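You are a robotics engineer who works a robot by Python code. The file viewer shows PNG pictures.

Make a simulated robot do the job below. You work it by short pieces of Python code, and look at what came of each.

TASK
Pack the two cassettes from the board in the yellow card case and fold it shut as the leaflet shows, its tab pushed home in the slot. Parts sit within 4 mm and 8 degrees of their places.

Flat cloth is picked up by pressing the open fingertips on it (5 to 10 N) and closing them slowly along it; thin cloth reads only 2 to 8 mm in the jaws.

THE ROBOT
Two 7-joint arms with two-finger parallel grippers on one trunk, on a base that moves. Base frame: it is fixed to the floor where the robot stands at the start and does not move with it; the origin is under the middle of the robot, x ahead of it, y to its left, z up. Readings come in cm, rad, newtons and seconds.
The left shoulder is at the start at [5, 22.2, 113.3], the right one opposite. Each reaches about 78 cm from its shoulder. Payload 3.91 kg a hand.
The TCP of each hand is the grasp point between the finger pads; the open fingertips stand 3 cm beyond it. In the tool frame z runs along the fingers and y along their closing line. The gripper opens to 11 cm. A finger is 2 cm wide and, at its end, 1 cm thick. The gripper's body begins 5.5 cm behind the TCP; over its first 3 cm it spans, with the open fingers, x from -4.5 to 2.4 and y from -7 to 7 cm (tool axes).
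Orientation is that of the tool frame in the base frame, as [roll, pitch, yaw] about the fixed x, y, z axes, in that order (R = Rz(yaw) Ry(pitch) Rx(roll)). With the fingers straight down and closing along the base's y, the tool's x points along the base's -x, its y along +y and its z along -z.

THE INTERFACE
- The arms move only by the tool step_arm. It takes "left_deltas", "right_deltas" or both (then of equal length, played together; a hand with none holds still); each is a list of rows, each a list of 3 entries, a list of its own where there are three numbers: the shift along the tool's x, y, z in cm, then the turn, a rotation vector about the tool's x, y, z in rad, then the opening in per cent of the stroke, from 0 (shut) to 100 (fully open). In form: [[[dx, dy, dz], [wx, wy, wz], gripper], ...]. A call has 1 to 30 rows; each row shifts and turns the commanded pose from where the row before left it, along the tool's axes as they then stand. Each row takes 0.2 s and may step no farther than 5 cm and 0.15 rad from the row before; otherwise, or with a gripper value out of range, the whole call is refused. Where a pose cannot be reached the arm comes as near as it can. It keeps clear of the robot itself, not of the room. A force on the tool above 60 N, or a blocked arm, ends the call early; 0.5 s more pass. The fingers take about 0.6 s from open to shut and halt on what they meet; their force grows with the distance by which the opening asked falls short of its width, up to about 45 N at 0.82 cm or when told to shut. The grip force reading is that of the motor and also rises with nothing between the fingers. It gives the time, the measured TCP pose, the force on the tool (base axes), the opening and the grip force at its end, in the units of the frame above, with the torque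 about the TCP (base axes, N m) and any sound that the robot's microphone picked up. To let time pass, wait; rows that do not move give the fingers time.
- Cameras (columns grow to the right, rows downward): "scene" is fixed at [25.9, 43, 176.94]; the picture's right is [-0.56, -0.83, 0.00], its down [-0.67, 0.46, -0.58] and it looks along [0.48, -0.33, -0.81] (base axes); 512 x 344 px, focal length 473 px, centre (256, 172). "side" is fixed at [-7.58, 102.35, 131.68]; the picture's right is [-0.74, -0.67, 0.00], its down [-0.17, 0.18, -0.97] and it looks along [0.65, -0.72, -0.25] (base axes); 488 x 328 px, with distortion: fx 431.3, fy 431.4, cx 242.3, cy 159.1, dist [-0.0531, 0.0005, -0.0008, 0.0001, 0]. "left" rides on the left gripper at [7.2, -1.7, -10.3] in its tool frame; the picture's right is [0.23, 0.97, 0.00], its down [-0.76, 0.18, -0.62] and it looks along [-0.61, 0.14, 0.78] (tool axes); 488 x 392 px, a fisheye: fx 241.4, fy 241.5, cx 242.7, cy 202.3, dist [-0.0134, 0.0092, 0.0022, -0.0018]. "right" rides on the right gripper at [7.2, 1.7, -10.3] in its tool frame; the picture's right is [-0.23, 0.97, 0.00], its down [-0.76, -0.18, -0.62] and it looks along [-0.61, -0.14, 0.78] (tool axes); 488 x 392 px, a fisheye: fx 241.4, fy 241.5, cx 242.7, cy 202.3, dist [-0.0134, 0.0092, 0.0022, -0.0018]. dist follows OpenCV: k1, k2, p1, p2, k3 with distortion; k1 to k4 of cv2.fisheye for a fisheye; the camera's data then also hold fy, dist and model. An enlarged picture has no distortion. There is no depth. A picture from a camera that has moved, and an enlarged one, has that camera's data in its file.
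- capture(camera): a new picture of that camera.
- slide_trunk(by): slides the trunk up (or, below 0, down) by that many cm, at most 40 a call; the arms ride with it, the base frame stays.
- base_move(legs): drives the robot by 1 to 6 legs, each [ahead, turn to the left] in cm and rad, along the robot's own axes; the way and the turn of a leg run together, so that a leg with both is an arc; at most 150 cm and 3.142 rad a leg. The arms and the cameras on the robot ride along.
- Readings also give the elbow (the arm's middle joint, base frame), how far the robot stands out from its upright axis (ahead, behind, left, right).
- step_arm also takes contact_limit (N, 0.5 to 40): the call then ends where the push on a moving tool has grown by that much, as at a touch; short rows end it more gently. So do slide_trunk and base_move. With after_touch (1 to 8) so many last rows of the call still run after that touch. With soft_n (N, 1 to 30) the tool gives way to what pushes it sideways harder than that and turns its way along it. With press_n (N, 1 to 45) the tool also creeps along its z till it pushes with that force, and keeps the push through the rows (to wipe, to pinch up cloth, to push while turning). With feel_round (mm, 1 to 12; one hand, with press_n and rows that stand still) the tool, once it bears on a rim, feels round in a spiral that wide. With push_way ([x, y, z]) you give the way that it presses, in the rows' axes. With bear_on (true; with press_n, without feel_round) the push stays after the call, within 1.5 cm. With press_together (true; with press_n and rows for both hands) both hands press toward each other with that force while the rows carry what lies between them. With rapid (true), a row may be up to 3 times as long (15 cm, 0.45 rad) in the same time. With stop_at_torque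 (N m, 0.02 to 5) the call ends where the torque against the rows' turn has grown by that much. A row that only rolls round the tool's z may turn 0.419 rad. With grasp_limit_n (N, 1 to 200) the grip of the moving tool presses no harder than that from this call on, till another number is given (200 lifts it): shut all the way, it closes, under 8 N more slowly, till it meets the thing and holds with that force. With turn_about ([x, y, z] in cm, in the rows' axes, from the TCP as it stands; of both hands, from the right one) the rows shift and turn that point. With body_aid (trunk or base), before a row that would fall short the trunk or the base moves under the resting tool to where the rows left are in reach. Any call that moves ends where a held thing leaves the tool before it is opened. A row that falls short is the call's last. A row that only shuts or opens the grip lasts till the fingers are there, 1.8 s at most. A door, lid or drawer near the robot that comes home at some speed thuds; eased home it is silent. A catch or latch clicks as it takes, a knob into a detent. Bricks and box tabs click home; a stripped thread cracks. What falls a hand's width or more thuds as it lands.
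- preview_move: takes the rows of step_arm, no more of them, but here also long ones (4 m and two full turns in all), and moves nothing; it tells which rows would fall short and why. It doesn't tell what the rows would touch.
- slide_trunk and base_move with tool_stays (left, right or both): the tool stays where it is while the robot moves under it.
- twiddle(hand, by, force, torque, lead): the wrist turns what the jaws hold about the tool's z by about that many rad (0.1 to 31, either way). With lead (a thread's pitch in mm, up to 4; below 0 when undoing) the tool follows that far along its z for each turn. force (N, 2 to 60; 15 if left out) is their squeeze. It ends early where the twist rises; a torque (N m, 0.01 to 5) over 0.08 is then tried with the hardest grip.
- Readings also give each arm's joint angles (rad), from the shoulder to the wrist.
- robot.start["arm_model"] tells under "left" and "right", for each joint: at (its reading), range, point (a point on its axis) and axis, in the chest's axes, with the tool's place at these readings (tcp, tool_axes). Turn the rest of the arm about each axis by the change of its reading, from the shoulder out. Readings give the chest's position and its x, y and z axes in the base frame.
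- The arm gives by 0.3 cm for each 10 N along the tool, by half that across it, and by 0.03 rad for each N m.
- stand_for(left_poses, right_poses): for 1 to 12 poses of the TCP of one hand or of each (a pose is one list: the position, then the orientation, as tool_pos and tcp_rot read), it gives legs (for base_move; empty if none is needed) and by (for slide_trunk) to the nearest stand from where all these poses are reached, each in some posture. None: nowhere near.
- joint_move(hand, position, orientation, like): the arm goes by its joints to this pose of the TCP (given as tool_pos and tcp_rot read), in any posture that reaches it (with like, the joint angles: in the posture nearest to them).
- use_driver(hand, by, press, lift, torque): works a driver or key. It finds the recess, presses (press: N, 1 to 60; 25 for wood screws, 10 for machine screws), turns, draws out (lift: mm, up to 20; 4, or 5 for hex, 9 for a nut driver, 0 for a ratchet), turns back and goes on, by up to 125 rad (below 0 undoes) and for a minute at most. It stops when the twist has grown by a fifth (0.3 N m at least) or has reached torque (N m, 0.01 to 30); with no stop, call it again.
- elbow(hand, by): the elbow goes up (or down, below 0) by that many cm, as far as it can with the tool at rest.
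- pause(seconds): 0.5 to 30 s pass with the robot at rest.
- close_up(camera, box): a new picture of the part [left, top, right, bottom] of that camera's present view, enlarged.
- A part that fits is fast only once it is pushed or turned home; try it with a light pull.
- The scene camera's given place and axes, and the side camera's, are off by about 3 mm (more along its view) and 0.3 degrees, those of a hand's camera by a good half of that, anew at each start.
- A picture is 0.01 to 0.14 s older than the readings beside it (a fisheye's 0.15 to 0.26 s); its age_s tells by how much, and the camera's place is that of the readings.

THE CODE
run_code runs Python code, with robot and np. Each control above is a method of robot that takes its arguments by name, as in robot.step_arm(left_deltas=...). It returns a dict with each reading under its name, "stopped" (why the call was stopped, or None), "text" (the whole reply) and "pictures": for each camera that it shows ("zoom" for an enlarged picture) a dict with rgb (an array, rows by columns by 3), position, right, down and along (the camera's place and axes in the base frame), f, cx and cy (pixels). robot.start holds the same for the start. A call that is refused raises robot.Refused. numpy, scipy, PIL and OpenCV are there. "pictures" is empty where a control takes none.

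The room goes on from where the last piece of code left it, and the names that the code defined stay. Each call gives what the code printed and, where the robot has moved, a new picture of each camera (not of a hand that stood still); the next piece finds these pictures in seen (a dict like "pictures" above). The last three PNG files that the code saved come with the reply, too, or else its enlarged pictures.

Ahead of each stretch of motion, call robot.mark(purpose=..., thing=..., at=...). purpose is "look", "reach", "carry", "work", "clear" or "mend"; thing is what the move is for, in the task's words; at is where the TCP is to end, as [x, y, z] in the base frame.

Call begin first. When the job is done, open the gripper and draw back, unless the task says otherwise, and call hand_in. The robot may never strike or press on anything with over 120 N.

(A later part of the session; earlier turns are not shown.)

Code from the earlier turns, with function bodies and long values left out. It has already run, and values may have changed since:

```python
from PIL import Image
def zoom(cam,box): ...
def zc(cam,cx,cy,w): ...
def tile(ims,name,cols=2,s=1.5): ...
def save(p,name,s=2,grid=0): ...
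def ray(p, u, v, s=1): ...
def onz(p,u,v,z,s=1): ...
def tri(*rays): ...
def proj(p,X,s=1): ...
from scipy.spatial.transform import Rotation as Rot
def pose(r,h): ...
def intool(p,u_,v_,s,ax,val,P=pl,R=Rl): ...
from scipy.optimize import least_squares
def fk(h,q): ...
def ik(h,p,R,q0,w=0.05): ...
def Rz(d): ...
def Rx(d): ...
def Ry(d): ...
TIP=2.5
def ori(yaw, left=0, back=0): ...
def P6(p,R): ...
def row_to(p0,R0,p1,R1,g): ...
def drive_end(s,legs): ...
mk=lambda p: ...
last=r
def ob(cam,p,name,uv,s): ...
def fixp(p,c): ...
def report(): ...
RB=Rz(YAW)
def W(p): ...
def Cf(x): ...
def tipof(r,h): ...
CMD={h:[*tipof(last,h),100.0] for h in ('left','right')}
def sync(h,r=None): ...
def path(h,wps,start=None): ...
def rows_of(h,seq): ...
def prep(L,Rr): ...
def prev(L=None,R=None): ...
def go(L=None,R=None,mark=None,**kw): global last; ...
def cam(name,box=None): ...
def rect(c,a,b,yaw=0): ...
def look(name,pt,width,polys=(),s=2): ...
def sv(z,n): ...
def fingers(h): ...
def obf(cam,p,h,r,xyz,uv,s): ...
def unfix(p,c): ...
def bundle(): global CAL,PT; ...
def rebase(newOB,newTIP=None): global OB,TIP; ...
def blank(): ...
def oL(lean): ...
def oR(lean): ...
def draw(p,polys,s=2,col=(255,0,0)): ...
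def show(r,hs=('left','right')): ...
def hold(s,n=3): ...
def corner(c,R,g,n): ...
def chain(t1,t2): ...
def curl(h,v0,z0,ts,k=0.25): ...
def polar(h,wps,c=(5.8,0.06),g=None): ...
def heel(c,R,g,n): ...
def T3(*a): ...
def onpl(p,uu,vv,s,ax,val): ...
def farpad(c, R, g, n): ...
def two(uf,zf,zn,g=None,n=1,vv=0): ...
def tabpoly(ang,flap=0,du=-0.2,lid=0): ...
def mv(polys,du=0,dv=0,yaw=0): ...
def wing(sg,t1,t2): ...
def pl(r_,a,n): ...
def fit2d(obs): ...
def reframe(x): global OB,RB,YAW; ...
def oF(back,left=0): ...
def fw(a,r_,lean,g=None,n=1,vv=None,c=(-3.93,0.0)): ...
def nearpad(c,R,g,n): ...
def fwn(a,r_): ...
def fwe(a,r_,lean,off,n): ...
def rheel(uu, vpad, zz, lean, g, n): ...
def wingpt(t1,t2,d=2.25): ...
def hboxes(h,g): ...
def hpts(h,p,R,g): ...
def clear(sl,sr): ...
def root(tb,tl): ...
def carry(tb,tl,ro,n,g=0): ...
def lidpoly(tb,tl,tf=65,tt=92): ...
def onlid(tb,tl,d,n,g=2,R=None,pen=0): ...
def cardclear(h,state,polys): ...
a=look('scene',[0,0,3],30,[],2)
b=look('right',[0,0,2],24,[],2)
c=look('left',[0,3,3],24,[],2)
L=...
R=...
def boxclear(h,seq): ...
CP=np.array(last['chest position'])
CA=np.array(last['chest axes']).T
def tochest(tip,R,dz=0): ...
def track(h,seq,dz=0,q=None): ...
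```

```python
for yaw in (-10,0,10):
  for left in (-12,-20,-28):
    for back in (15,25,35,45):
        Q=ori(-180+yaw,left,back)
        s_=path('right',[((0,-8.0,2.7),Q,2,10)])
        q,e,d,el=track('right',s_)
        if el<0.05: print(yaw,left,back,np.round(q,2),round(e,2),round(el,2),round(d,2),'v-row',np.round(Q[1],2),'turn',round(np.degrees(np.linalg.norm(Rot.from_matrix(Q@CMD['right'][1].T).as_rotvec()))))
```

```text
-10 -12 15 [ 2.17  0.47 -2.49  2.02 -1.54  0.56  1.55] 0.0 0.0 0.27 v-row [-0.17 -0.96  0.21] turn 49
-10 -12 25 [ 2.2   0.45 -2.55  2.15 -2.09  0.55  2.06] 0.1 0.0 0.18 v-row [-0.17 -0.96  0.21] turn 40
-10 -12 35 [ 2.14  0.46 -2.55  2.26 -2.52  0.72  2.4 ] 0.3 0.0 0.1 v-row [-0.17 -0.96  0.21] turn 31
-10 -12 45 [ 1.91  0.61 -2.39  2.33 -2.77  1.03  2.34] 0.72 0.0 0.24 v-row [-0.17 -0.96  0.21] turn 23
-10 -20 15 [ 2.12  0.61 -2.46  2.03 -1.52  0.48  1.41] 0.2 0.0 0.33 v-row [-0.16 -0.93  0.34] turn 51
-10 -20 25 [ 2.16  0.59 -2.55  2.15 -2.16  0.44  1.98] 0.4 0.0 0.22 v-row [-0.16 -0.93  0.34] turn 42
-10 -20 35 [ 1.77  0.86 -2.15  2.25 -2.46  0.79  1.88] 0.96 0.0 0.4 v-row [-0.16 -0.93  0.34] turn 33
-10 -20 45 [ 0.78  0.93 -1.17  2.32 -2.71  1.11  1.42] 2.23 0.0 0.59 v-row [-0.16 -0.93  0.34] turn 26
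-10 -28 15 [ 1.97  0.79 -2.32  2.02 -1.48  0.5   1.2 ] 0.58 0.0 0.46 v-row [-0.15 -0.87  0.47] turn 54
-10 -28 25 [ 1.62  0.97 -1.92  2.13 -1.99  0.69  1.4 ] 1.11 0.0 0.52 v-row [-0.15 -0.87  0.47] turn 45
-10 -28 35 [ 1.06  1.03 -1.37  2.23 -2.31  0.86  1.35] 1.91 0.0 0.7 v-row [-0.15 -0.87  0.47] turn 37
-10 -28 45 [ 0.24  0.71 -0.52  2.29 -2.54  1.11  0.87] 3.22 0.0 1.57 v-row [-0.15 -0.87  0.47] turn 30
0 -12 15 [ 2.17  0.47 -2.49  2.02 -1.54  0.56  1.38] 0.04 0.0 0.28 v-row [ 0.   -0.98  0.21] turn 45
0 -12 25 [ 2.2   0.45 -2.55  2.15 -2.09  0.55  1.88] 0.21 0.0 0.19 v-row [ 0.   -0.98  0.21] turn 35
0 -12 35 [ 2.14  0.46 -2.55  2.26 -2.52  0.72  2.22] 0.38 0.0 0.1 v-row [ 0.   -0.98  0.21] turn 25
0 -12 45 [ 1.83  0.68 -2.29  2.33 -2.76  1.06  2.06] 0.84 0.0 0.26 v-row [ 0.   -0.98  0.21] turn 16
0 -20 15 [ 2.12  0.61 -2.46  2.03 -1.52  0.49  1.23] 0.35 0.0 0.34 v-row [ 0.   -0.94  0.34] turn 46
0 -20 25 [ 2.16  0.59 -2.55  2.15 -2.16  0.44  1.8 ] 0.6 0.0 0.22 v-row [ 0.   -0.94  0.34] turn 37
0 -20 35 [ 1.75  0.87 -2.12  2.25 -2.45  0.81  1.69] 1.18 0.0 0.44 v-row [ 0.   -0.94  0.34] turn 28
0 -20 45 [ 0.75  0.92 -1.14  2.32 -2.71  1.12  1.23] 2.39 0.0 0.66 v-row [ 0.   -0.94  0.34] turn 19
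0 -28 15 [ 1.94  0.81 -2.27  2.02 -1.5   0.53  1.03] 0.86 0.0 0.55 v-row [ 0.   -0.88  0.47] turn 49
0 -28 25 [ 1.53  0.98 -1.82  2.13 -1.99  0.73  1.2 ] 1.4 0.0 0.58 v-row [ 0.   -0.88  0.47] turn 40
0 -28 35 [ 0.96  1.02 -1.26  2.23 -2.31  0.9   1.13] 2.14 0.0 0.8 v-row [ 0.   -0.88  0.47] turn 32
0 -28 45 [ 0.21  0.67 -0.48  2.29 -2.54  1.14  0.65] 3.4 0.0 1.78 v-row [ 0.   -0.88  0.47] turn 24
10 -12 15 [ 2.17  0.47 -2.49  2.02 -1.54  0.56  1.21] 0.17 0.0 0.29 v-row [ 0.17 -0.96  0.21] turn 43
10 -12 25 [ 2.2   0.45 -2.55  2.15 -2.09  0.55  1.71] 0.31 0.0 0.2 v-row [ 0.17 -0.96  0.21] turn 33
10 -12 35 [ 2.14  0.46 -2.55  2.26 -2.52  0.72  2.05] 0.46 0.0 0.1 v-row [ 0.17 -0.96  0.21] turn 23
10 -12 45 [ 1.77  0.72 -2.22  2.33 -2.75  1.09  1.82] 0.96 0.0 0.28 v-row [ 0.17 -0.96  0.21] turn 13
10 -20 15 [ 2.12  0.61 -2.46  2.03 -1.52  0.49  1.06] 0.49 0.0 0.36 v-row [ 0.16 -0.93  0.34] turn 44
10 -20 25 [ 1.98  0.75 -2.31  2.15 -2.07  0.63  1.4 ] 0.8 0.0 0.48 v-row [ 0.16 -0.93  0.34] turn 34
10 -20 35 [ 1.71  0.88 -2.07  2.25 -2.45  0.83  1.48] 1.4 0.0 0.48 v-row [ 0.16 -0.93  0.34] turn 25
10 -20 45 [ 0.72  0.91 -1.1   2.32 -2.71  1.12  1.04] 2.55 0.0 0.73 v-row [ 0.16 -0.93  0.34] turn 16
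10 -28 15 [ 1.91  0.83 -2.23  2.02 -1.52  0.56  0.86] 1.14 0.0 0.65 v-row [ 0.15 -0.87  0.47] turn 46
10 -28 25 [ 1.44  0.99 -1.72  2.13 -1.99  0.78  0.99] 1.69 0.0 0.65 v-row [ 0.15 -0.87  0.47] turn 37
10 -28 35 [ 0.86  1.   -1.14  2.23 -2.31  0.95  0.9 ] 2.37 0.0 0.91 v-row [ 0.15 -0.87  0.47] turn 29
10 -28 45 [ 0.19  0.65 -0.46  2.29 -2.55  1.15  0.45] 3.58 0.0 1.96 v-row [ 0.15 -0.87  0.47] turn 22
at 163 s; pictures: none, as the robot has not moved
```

```python
QR=ori(-180,-16,24);QL=oL(57)
L=path('left',[((0.15,2.6,5.6),oL(68),2,2),((0.05,6.8,5.7),oL(60),18,4),corner((0,7.3,4.4),QL,22,3),corner((0,6.9,3.0),QL,22,3)])
R=path('right',[((-7.2,-6.3,2.5),ori(-173,-4,45),16,3),((-5.2,-8.4,2.5),ori(-178,-10,34),6,3),((-2.2,-8.5,2.45),ori(-180,-14,27),2,3),((-0.1,-7.9,2.4),QR,2,3)])
print(boxclear('left',L));print(boxclear('right',R))
print(track('right',R),track('left',L))
prev(L,R);clear(L,R)
```

```text
[0.25, 0.67, 0.73, 0.78, 0.82, 1.3, 1.57, 1.43, 1.08, 0.98, 0.87, 0.6]
[2.45, 2.37, 2.22, 1.79, 1.13, 0.85, 0.99, 1.13, 1.18, 1.1, 0.88, 0.59]
(array([ 2.17,  0.51, -2.55,  2.14, -2.09,  0.48,  1.82]), np.float64(5.7843796393765653e-05), np.float64(0.16353370628409736), np.float64(3.707029070493469e-05)) (array([ 1.87,  0.59, -2.53,  1.7 , -2.78, -0.57,  0.98]), np.float64(3.1013193374709836e-05), np.float64(0.09471838631948115), np.float64(2.9375961535653377e-06))
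preview: every row is in reach
clearance (8.41, 0, 'finger', 'finger') lowest {'left': (1.32, 'finger'), 'right': (1.55, 'finger')}
at 163 s; pictures: scene, side
```

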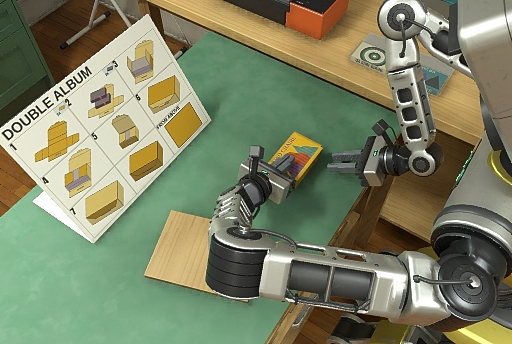

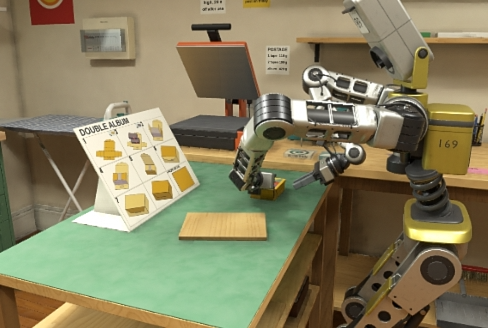

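```python
r=go(L,R,mark=('reach','side walls of the yellow card case'))
def boxov(a1=90,a2=90): return lidpoly(90,90,90,90)[:3]+wing(1,a1,180-a1)[:1]+wing(-1,a2,180-a2)[:1]
a=look('scene',[0,0,3],24,[],2);sv(a,'a')
b=look('right',[0,-2,2.5],18,[],2);sv(b,'b')
c=look('left',[0,3,3],16,[],2);sv(c,'c')
```

```text
left tip [0.   7.39 2.2 ] err [ 0.   -0.06  0.04] rot [-0.2  0.1 -0.1] F [0.  0.1 0.1] M [ 0.02  0.02 -0.02] gap 2.34 0.0
right tip [-0.02 -7.83  2.35] err [ 0.08  0.07 -0.05] rot [-0.2  0.1 -0.3] F [ 0.3 -0.9  0. ] M [0.01 0.01 0.  ] gap 0.21 0.0
   time: 166.6 | elbows [-14.  40.  34.] [-17. -38.  34.]
at 167 s; pictures: scene, right, left, side, a.png, b.png, c.png
```

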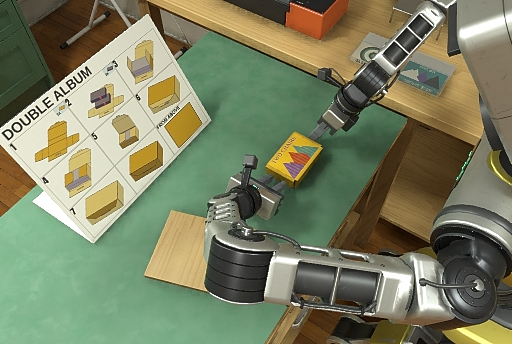

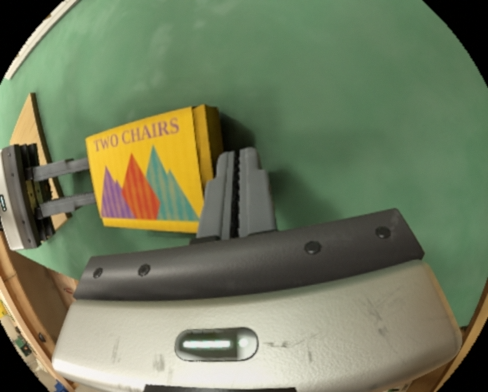

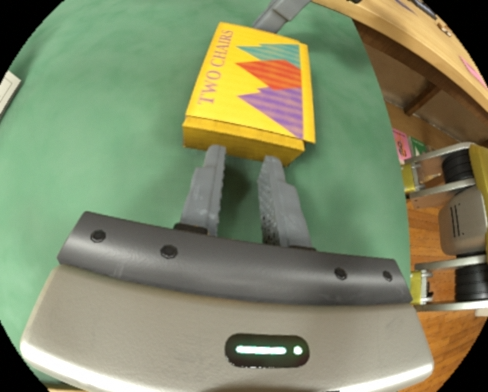

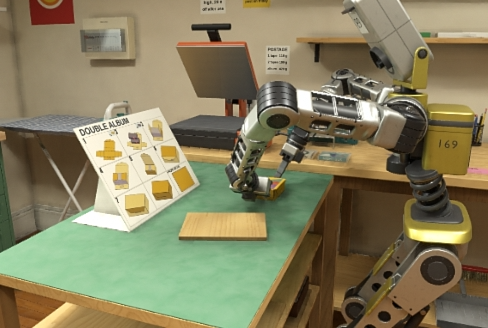

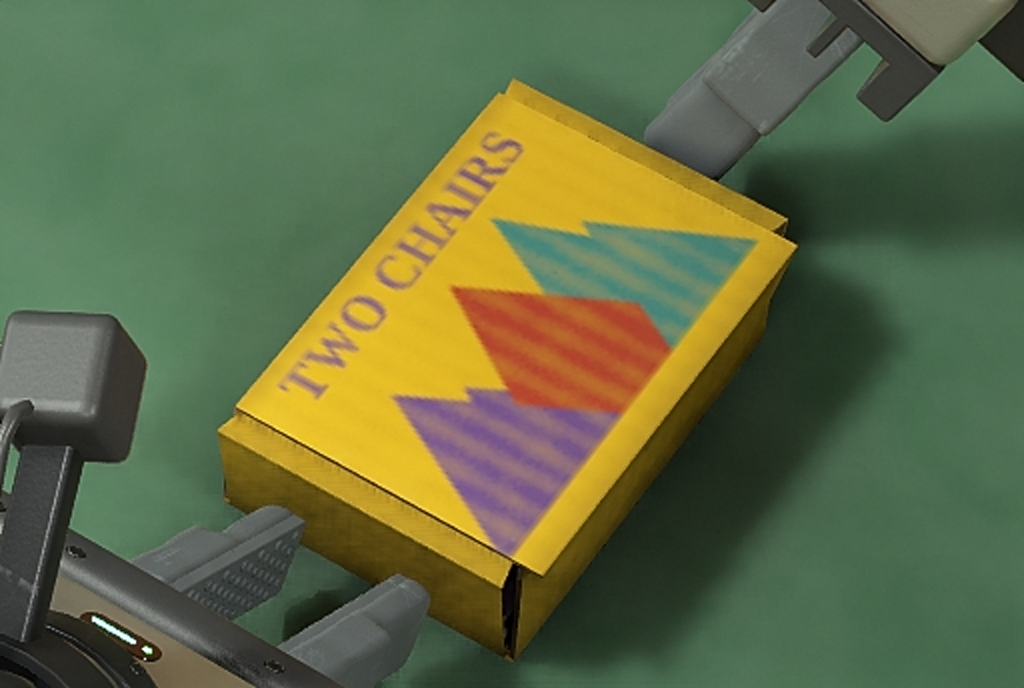

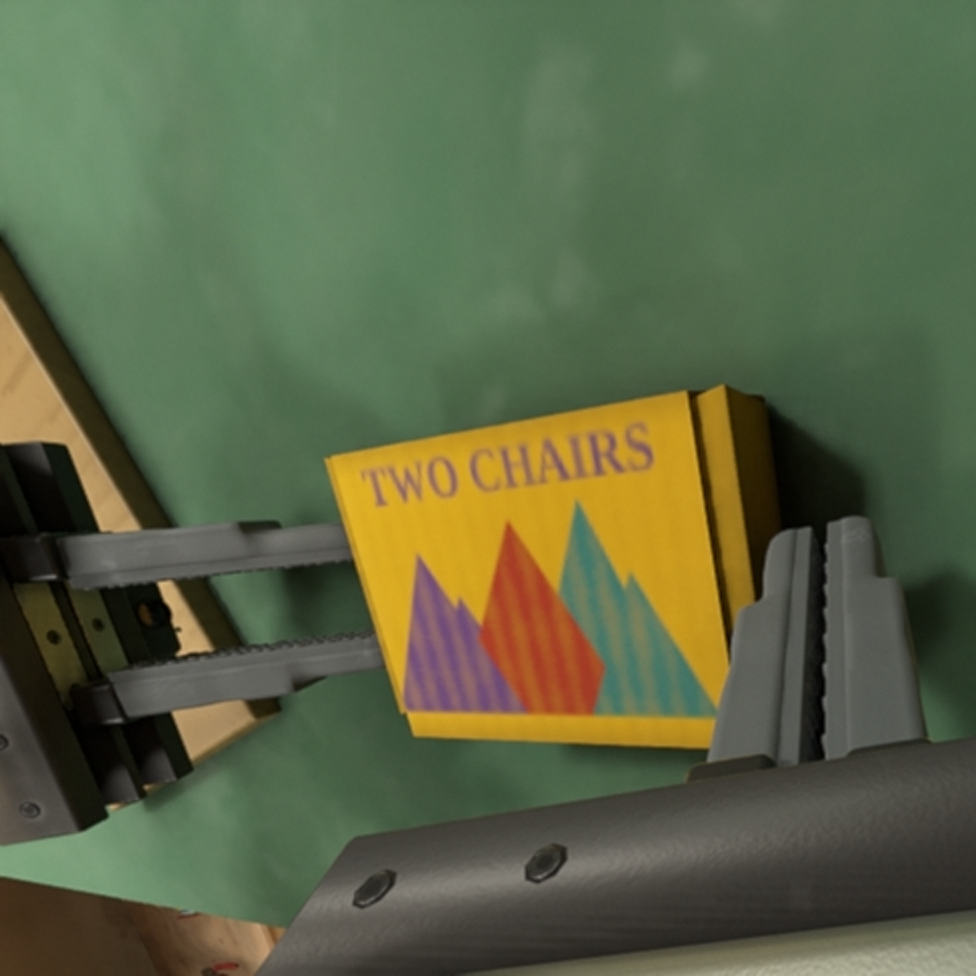

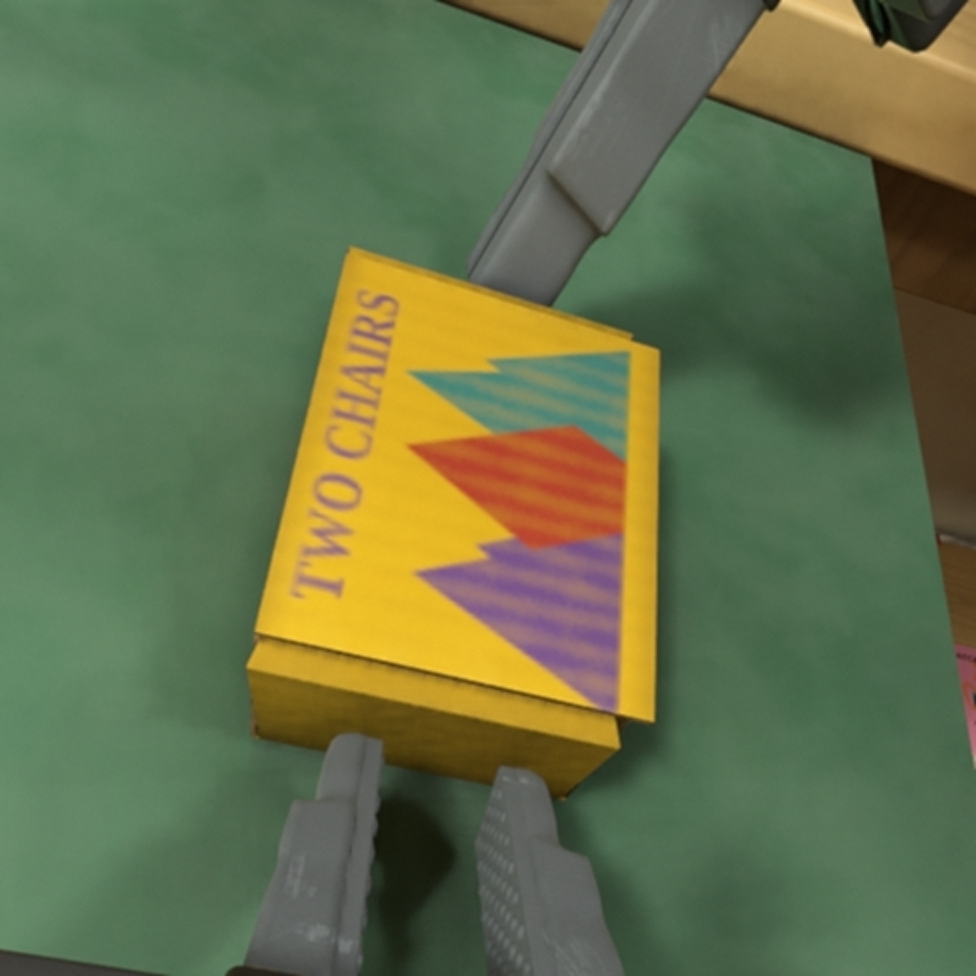

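```python
def t(*obs): return T3(*[ray(p,x,y,2) for p,x,y in obs])
print('lid BL',t((a,236,408),(b,331,455),(c,256,633)))
print('lid BR',t((a,501,93),(b,686,391),(c,347,252)))
print('lid FL',t((a,544,576),(b,412,737),(c,655,722)))
print('lid FR',t((a,797,246),(c,660,349)))
print('Lw TB',t((a,218,432),(c,247,666),(b,325,459)))
print('Lw TF',t((a,503,587),(c,621,748),(b,401,714)))
print('Lw BB',onpl(a,225,500,2,2,.06),onpl(c,254,735,2,2,.06))
print('Lw BF',onpl(a,503,655,2,2,.06),onpl(c,563,799,2,2,.06))
print('Rw TB',t((a,514,79),(b,724,384),(c,351,247)))
print('Rw TF',t((a,788,220),(c,632,333)))
print('Rw BB',onpl(b,765,398,2,2,.06))
```

```text
lid BL (array([3.88, 5.89, 3.97]), 0.14)
lid BR (array([ 3.92, -5.5 ,  3.98]), 0.19)
lid FL (array([-4.37,  5.8 ,  3.98]), 0.17)
lid FR (array([-4.21, -5.77,  3.77]), 0.02)
Lw TB (array([3.9 , 6.53, 3.75]), 0.17)
Lw TF (array([-3.73,  6.42,  3.72]), 0.15)
Lw BB [4.13 5.77 0.06] [4.23 5.88 0.06]
Lw BF [-3.58  5.73  0.06] [-3.68  5.87  0.06]
Rw TB (array([ 3.97, -6.26,  3.69]), 0.15)
Rw TF (array([-3.54, -6.56,  3.48]), 0.03)
Rw BB [ 3.97 -5.49  0.06]
at 167 s; pictures: none, as the robot has not moved
```

```python
def model(x):
    tb,tl,a1,a2=x
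    lp=lidpoly(tb,tl)[1];up=np.array([0,0,.03]);w1=wing(1,a1,90)[0];w2=wing(-1,a2,90)[0]
    o1=np.array([0,.03,.0]);
    return dict(BL=lp[0]+up,FL=lp[1]+up,FR=lp[2]+up,BR=lp[3]+up,LBB=w1[0]+o1,LTB=w1[1]+o1+up,LTF=w1[2]+o1+up,LBF=w1[3]+o1,RBB=w2[0]-o1,RTB=w2[1]-o1+up,RTF=w2[2]-o1+up,RBF=w2[3]-o1)
def fitbox(views,s=2):
    def f(x):
        M=model(x[:4]);res=[]
        for i,(p,ob_) in enumerate(views):
            y=x[4+6*i:10+6*i];Q=Rot.from_rotvec(np.radians(y[3:])).as_matrix()
            for k,uv in ob_.items(): res+=list(proj(p,W(Q@M[k]+y[:3]))[0]*s-uv)
            res+=list(y[:3]/np.array([.5,.5,.15]))+list(y[3:]/np.array([.4,.4,2]))
        return np.array(res)
    so=least_squares(f,np.r_[90,90,84,84,np.zeros(6*len(views))])
    print('back,lid,Lwall,Rwall',np.round(so.x[:4],1),'rms',round(float(np.sqrt(np.mean(so.fun**2))),2));print(np.round(so.x[4:].reshape(-1,6),2));return so.x
V=[(a,dict(BL=(236,408),BR=(501,93),FR=(797,246),FL=(544,576),LTB=(218,432),LTF=(503,587),LBB=(225,500),LBF=(503,655),RTB=(514,79),RTF=(788,220))),
   (b,dict(BR=(686,391),BL=(331,455),FL=(412,737),RTB=(724,384),RBB=(765,398),LTB=(325,459),LTF=(401,714))),
   (c,dict(BL=(256,633),FL=(655,722),FR=(660,349),BR=(347,252),LTB=(247,666),LTF=(621,748),LBB=(254,735),LBF=(563,799),RTB=(351,247),RTF=(632,333)))]
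x=fitbox(V)
```

```text
back,lid,Lwall,Rwall [93.9 86.9 81.9 79.5] rms 1.98
[[ 0.24 -0.01 -0.07  0.13 -0.37  0.36]
 [ 0.    0.26  0.02  0.26  0.31  0.53]
 [ 0.3   0.2   0.06  0.18  0.24  0.37]]
at 167 s; pictures: none, as the robot has not moved
```

```python
L=hold(path('left',[corner((0,5.92,3.0),QL,22,6)]),2)
R=hold(path('right',[((-0.1,-6.68,2.42),QR,2,6)]),2)
if 'every' in prev(L,R):
    r=go(L,R,mark=('work','side walls of the yellow card case'),contact_limit=8)
a=look('scene',[0,0,3],24,[],2);sv(a,'a')
b=look('right',[0,-2,2.5],18,[],2);sv(b,'b')
c=look('left',[0,3,3],16,[],2);sv(c,'c')
```

```text
preview: every row is in reach
left tip [0.04 6.49 1.96] err [ 0.04  0.02 -0.2 ] rot [-0.   0.1 -0.1] Fmean [0.  2.5 1.1] M [-0.04  0.01  0.05] gap 2.34 0.1
right tip [ 0.02 -6.74  2.49] err [ 0.12 -0.06  0.07] rot [-0.3 -0.  -0.5] Fmean [-0.4 -2.7 -0.6] M [-0.06 -0.02  0.01] gap 0.21 0.1
   time: 168.4 | elbows [-14.  39.  34.] [-16. -38.  34.]
at 168 s; pictures: scene, right, left, side, a.png, b.png, c.png
```

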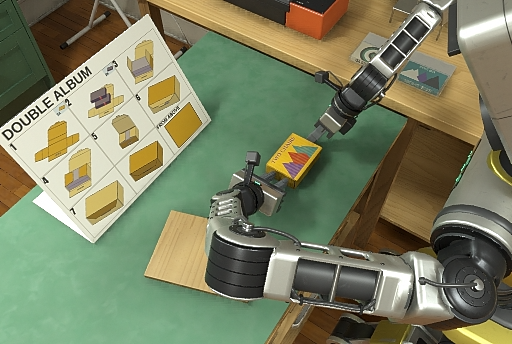

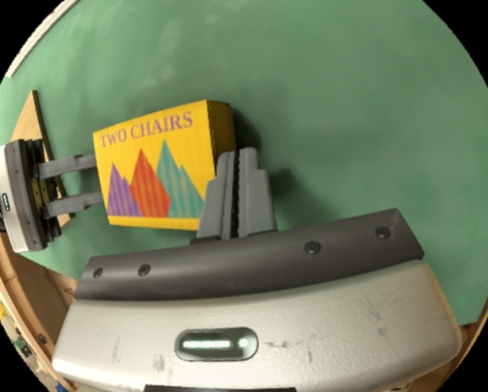

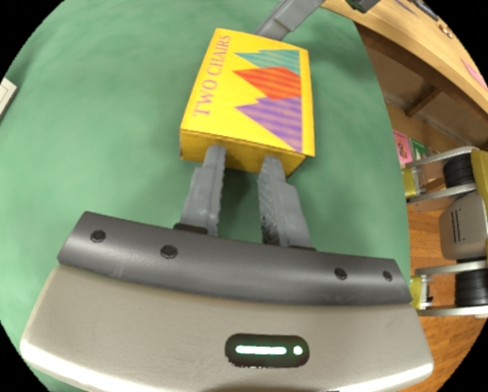

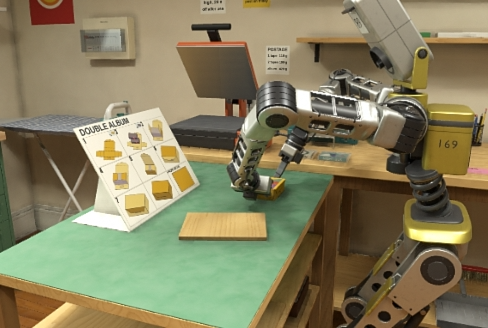

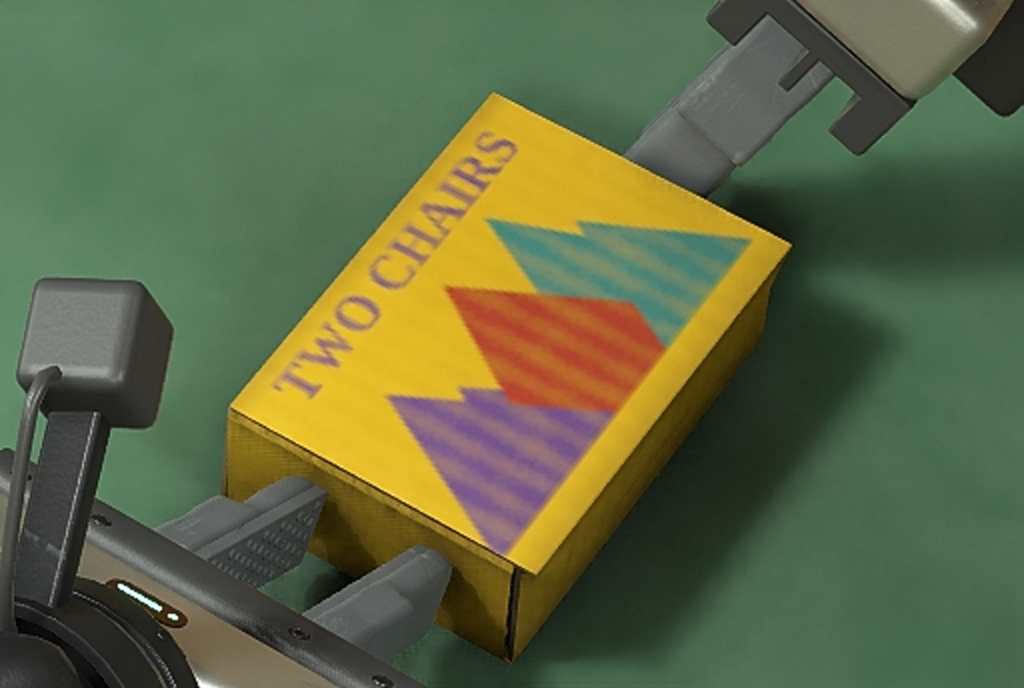

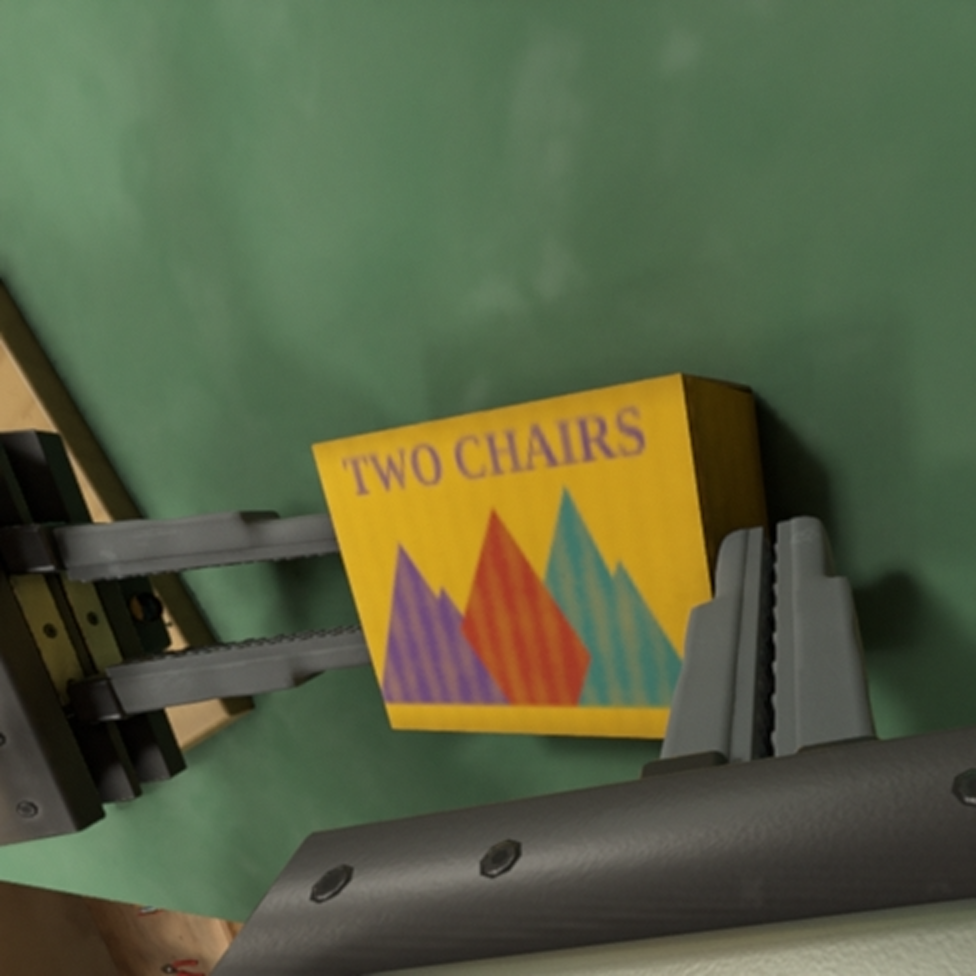

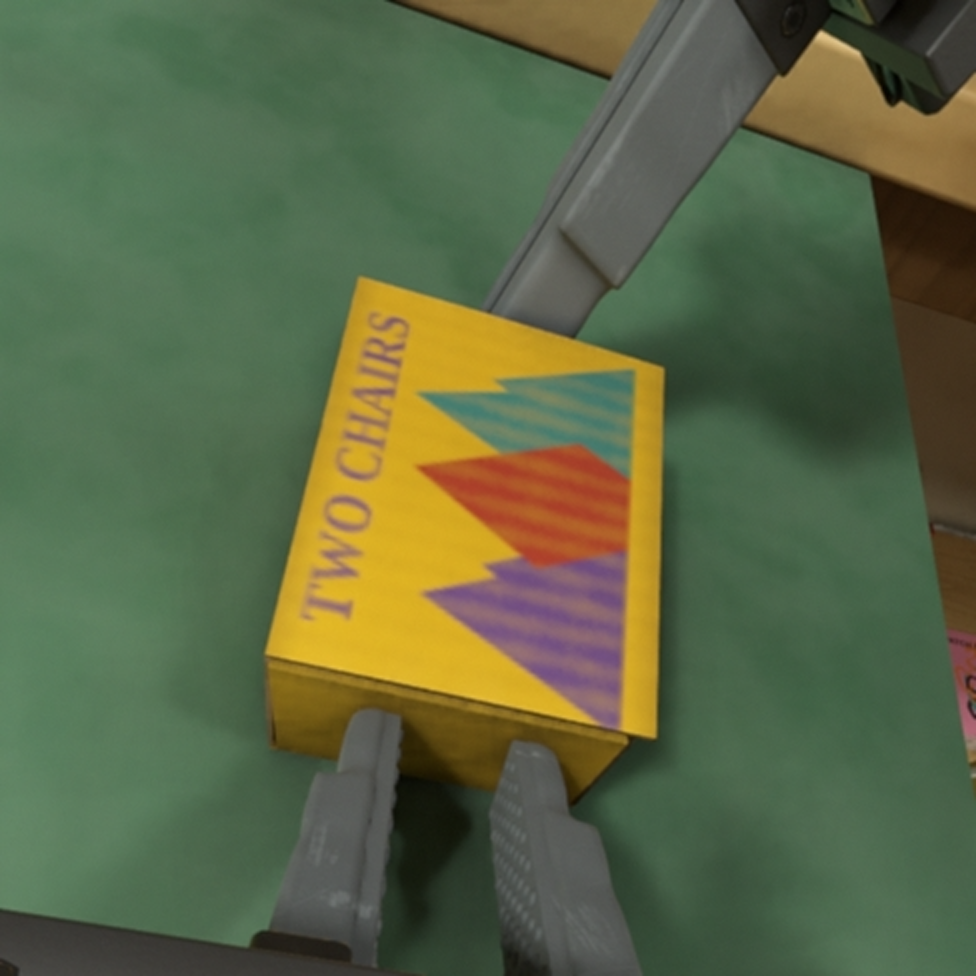

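```python
robot.mark(purpose='work',thing='side walls of the yellow card case',at=[float(v) for v in last['left_tool_pos']])
r=robot.pause(seconds=6);show(r)
b=look('right',[2,-5.6,2.5],8,[],2);sv(b,'b')
c=look('left',[0,5.9,2.5],11,[],2);sv(c,'c')
a=look('scene',[-1,4,2],14,[],2);sv(a,'a')
```

```text
left tip [0.04 6.5  1.96] err [ 0.04  0.04 -0.2 ] rot [-0.   0.1 -0.1] Fmean [0.4 3.1 0.4] M [0.01 0.01 0.03] gap 2.34 0.7
right tip [ 0.02 -6.71  2.49] err [ 0.12 -0.03  0.07] rot [-0.3 -0.  -0.5] Fmean [-0.4 -3.5 -0.4] M [-0.12  0.01 -0.03] gap 0.22 0.1
   time: 174.4 | elbows [-14.  40.  34.] [-16. -38.  34.]
at 174 s; pictures: scene, side, b.png, c.png, a.png
```

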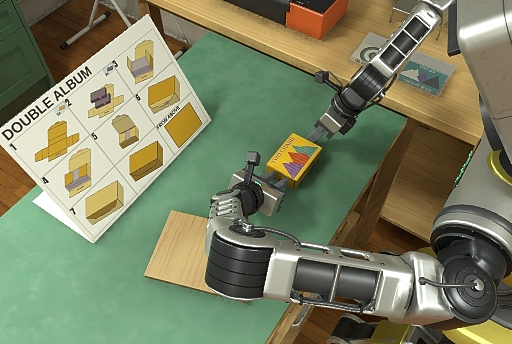

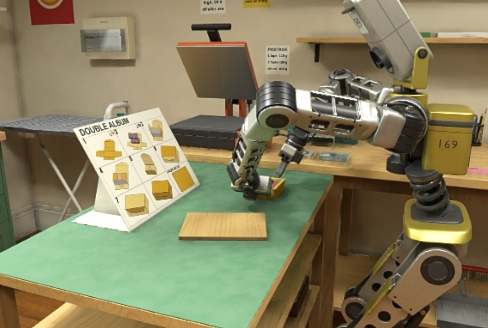

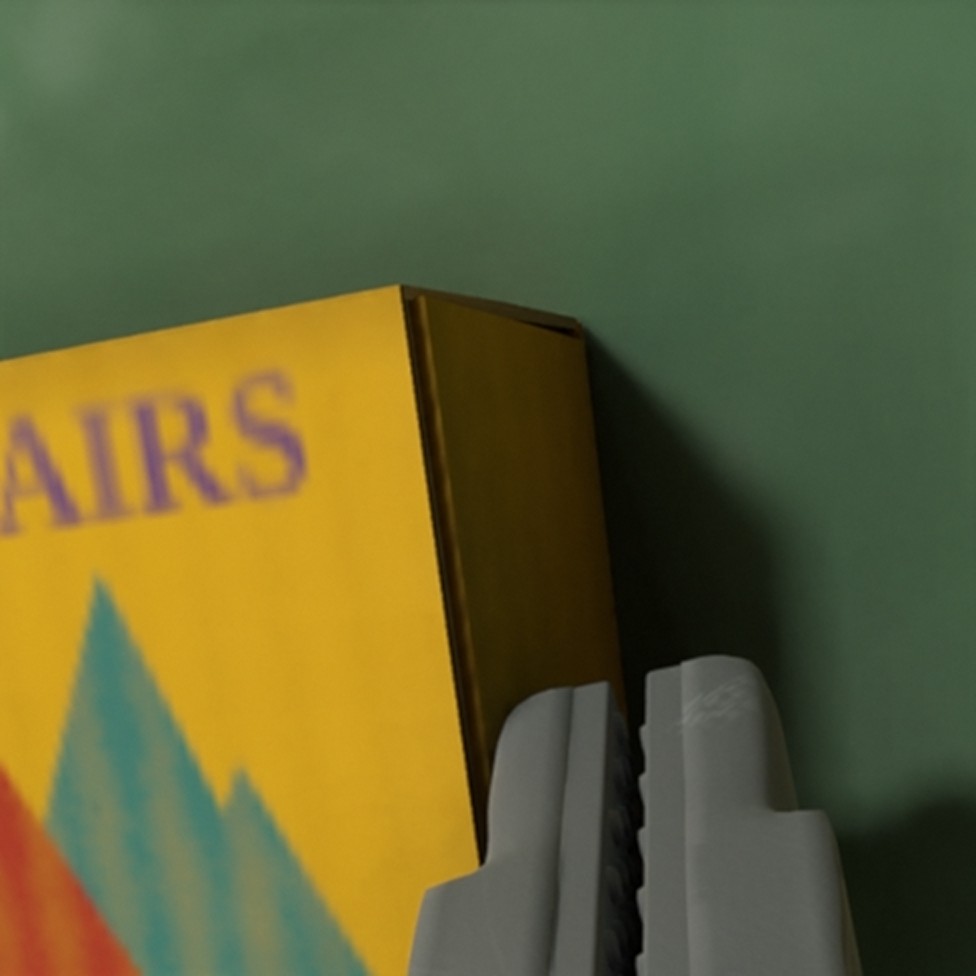

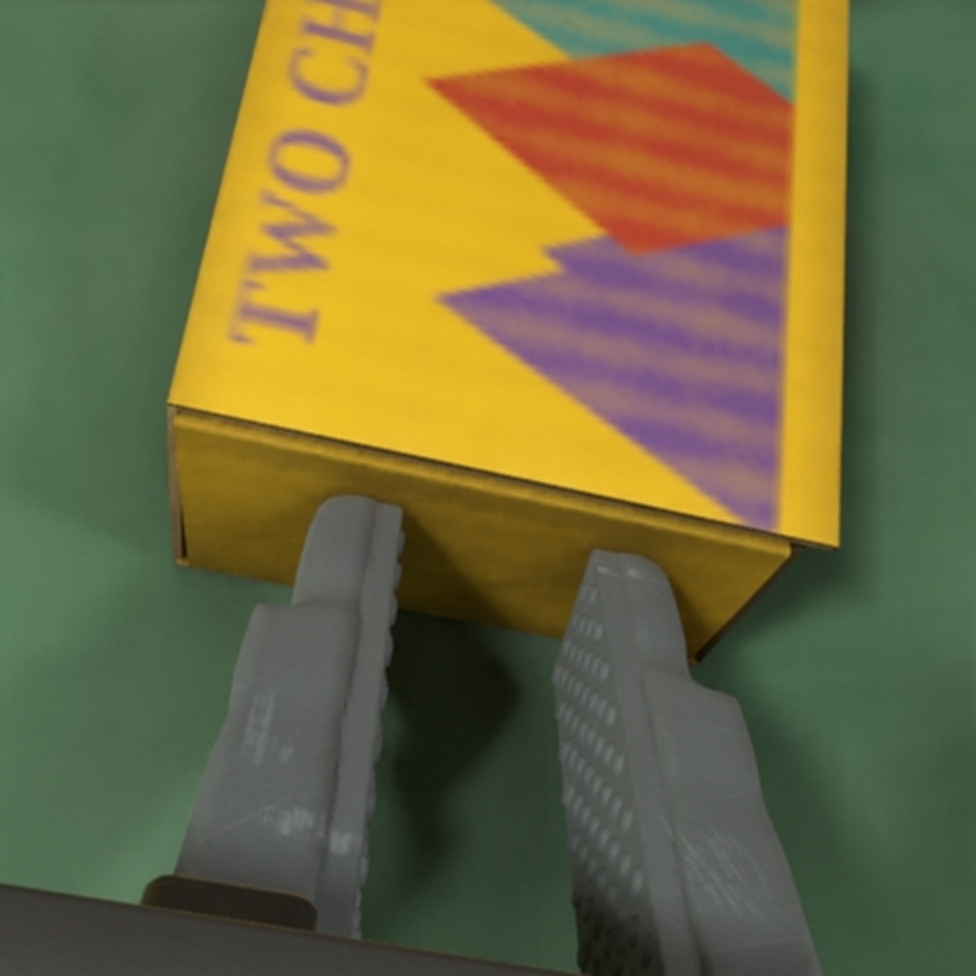

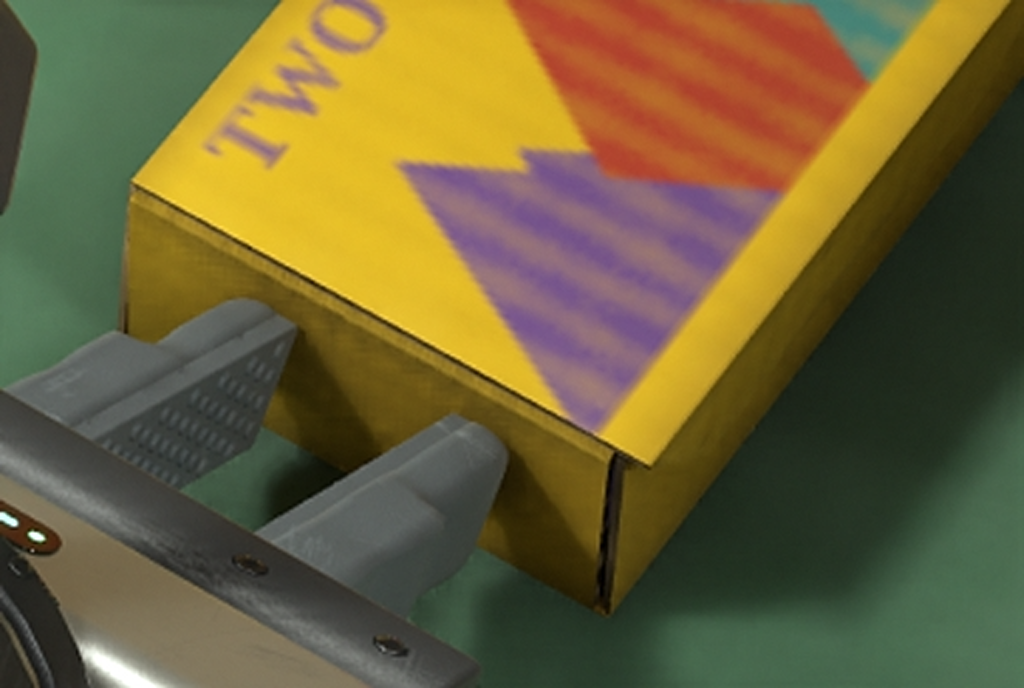

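```python
L=path('left',[corner((0,6.5,3.0),QL,22,3),corner((0,8.0,3.6),QL,30,3)])
R=path('right',[((-0.1,-7.3,2.45),QR,2,3),((-0.3,-9.2,3.0),QR,8,3)])
if 'every' in prev(L,R):
    r=go(L,R,mark=('clear','yellow card case'))
a=look('scene',[0,0,3],24,[],2);sv(a,'a')
b=look('right',[1,-5.6,2.5],11,[],2);sv(b,'b')
c=look('left',[0,5.9,2.5],11,[],2);sv(c,'c')
```

```text
preview: every row is in reach
left tip [-0.01  8.33  2.82] err [-0.01 -0.21  0.06] rot [-0.2  0.1 -0.1] F [-0.3  0.2 -0.4] M [ 0.01 -0.03 -0.02] gap 3.3 0.1
right tip [-0.19 -9.17  3.07] err [0.11 0.03 0.07] rot [-0.  -0.1 -0.2] F [-0.3  0.3 -0.4] M [ 0.04 -0.    0.02] gap 0.87 0.0
   time: 176.0 | elbows [-15.  41.  35.] [-18. -40.  34.]
at 176 s; pictures: scene, right, left, side, a.png, b.png, c.png
```

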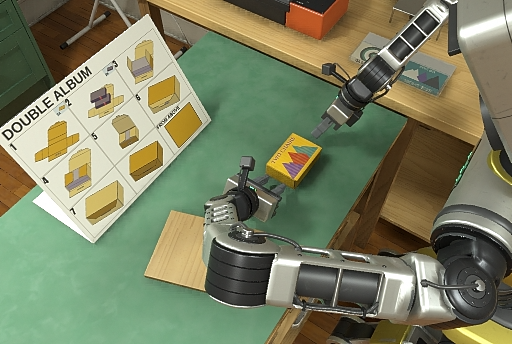

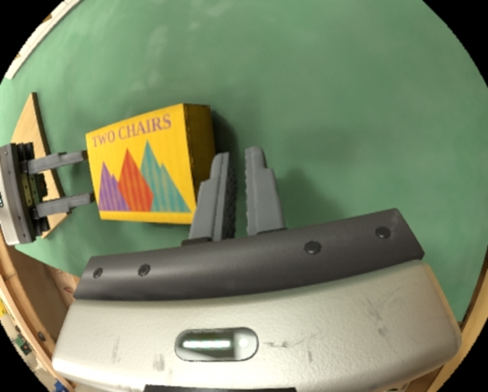

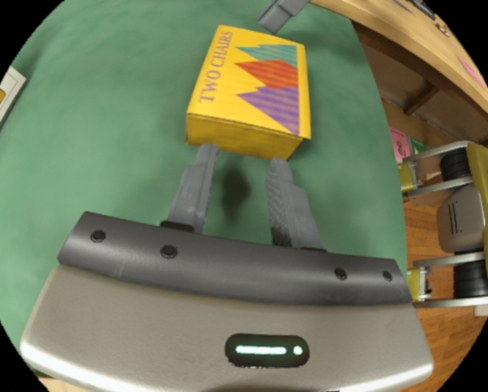

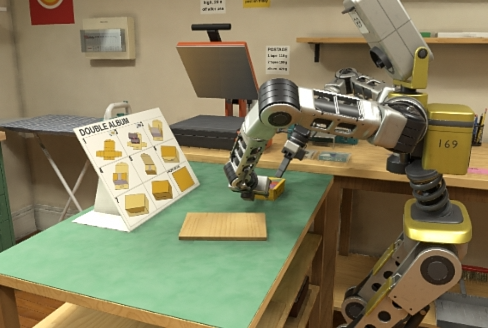

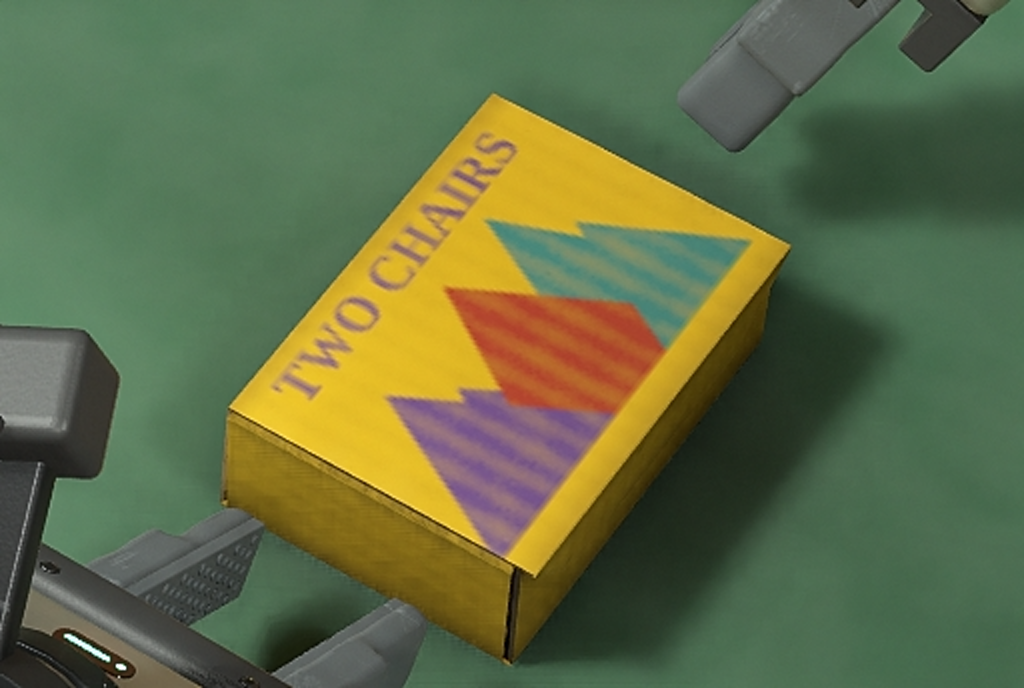

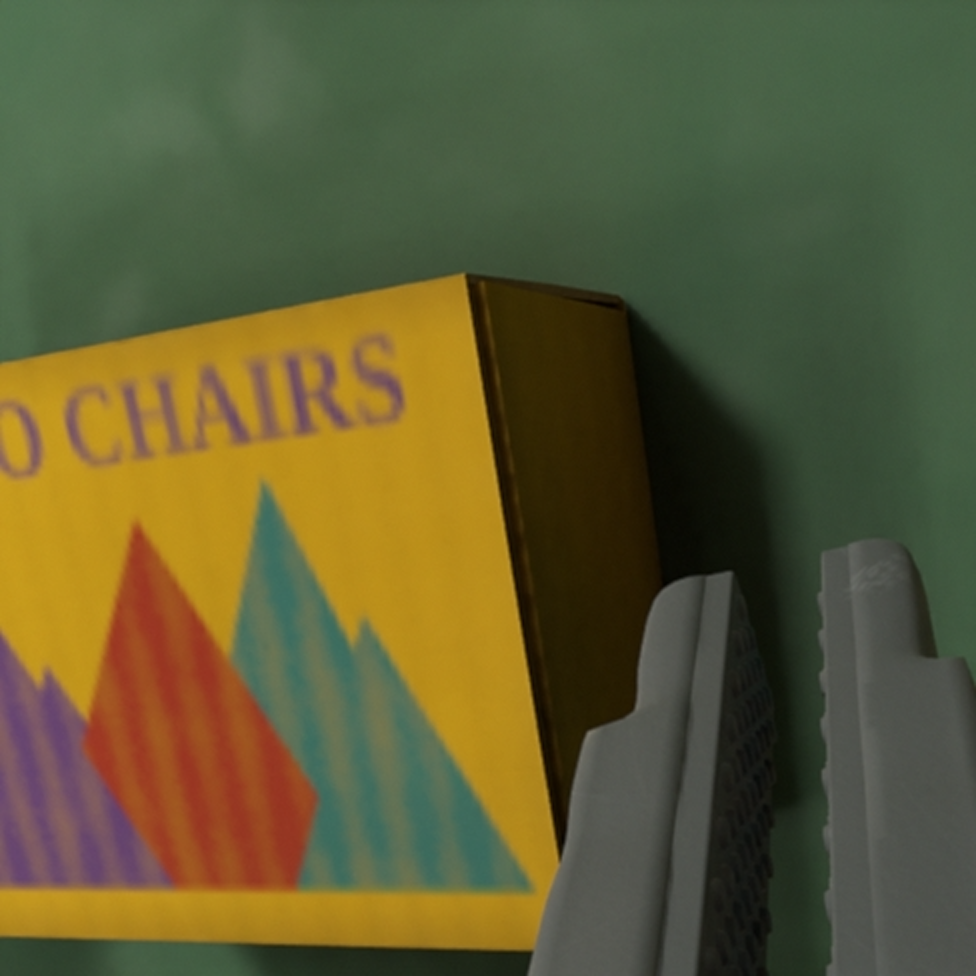

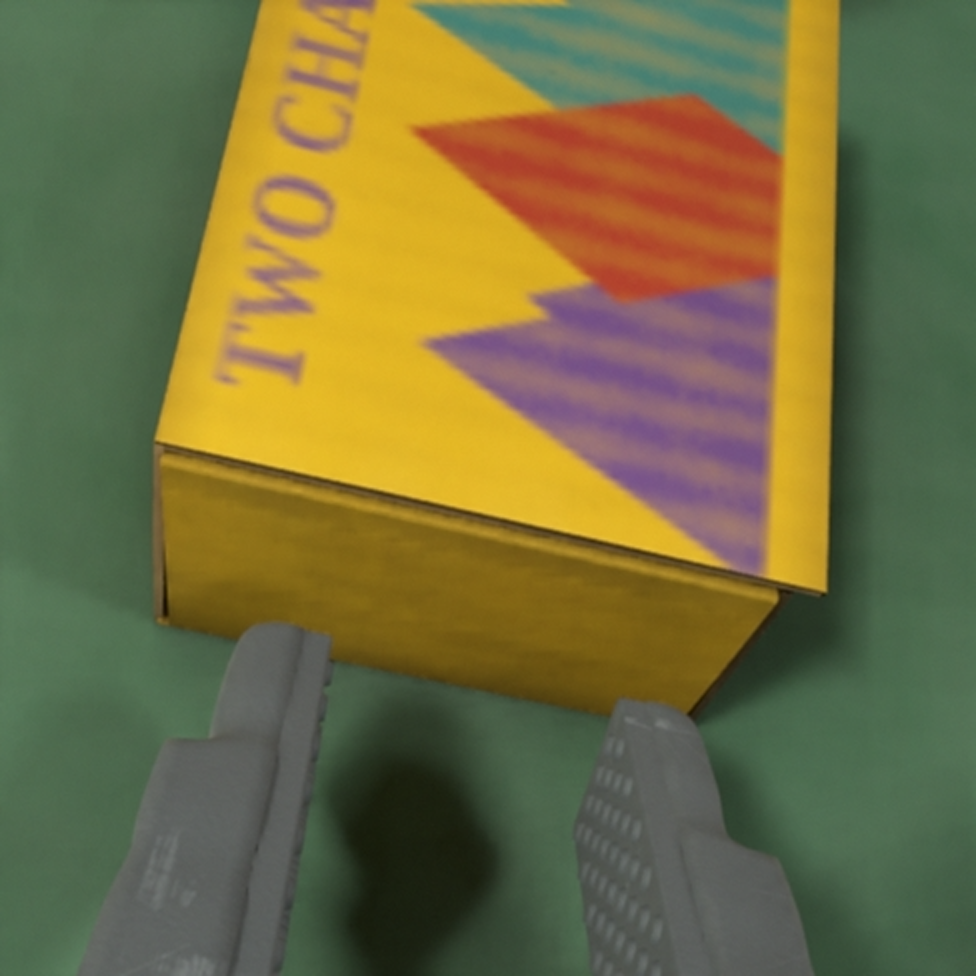

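```python
a=look('side',[-3,0,2],20,[],2);sv(a,'a')
b=look('scene',[-4,0,2],16,[],2)
im=b['im'].astype(float);Image.fromarray(np.clip((im/255)**0.7*300-20,0,255).astype(np.uint8)).save('b.png')
c=look('left',[-4,4,2.5],6,[],2);sv(c,'c')
```

```text
at 176 s; pictures: a.png, b.png, c.png
```

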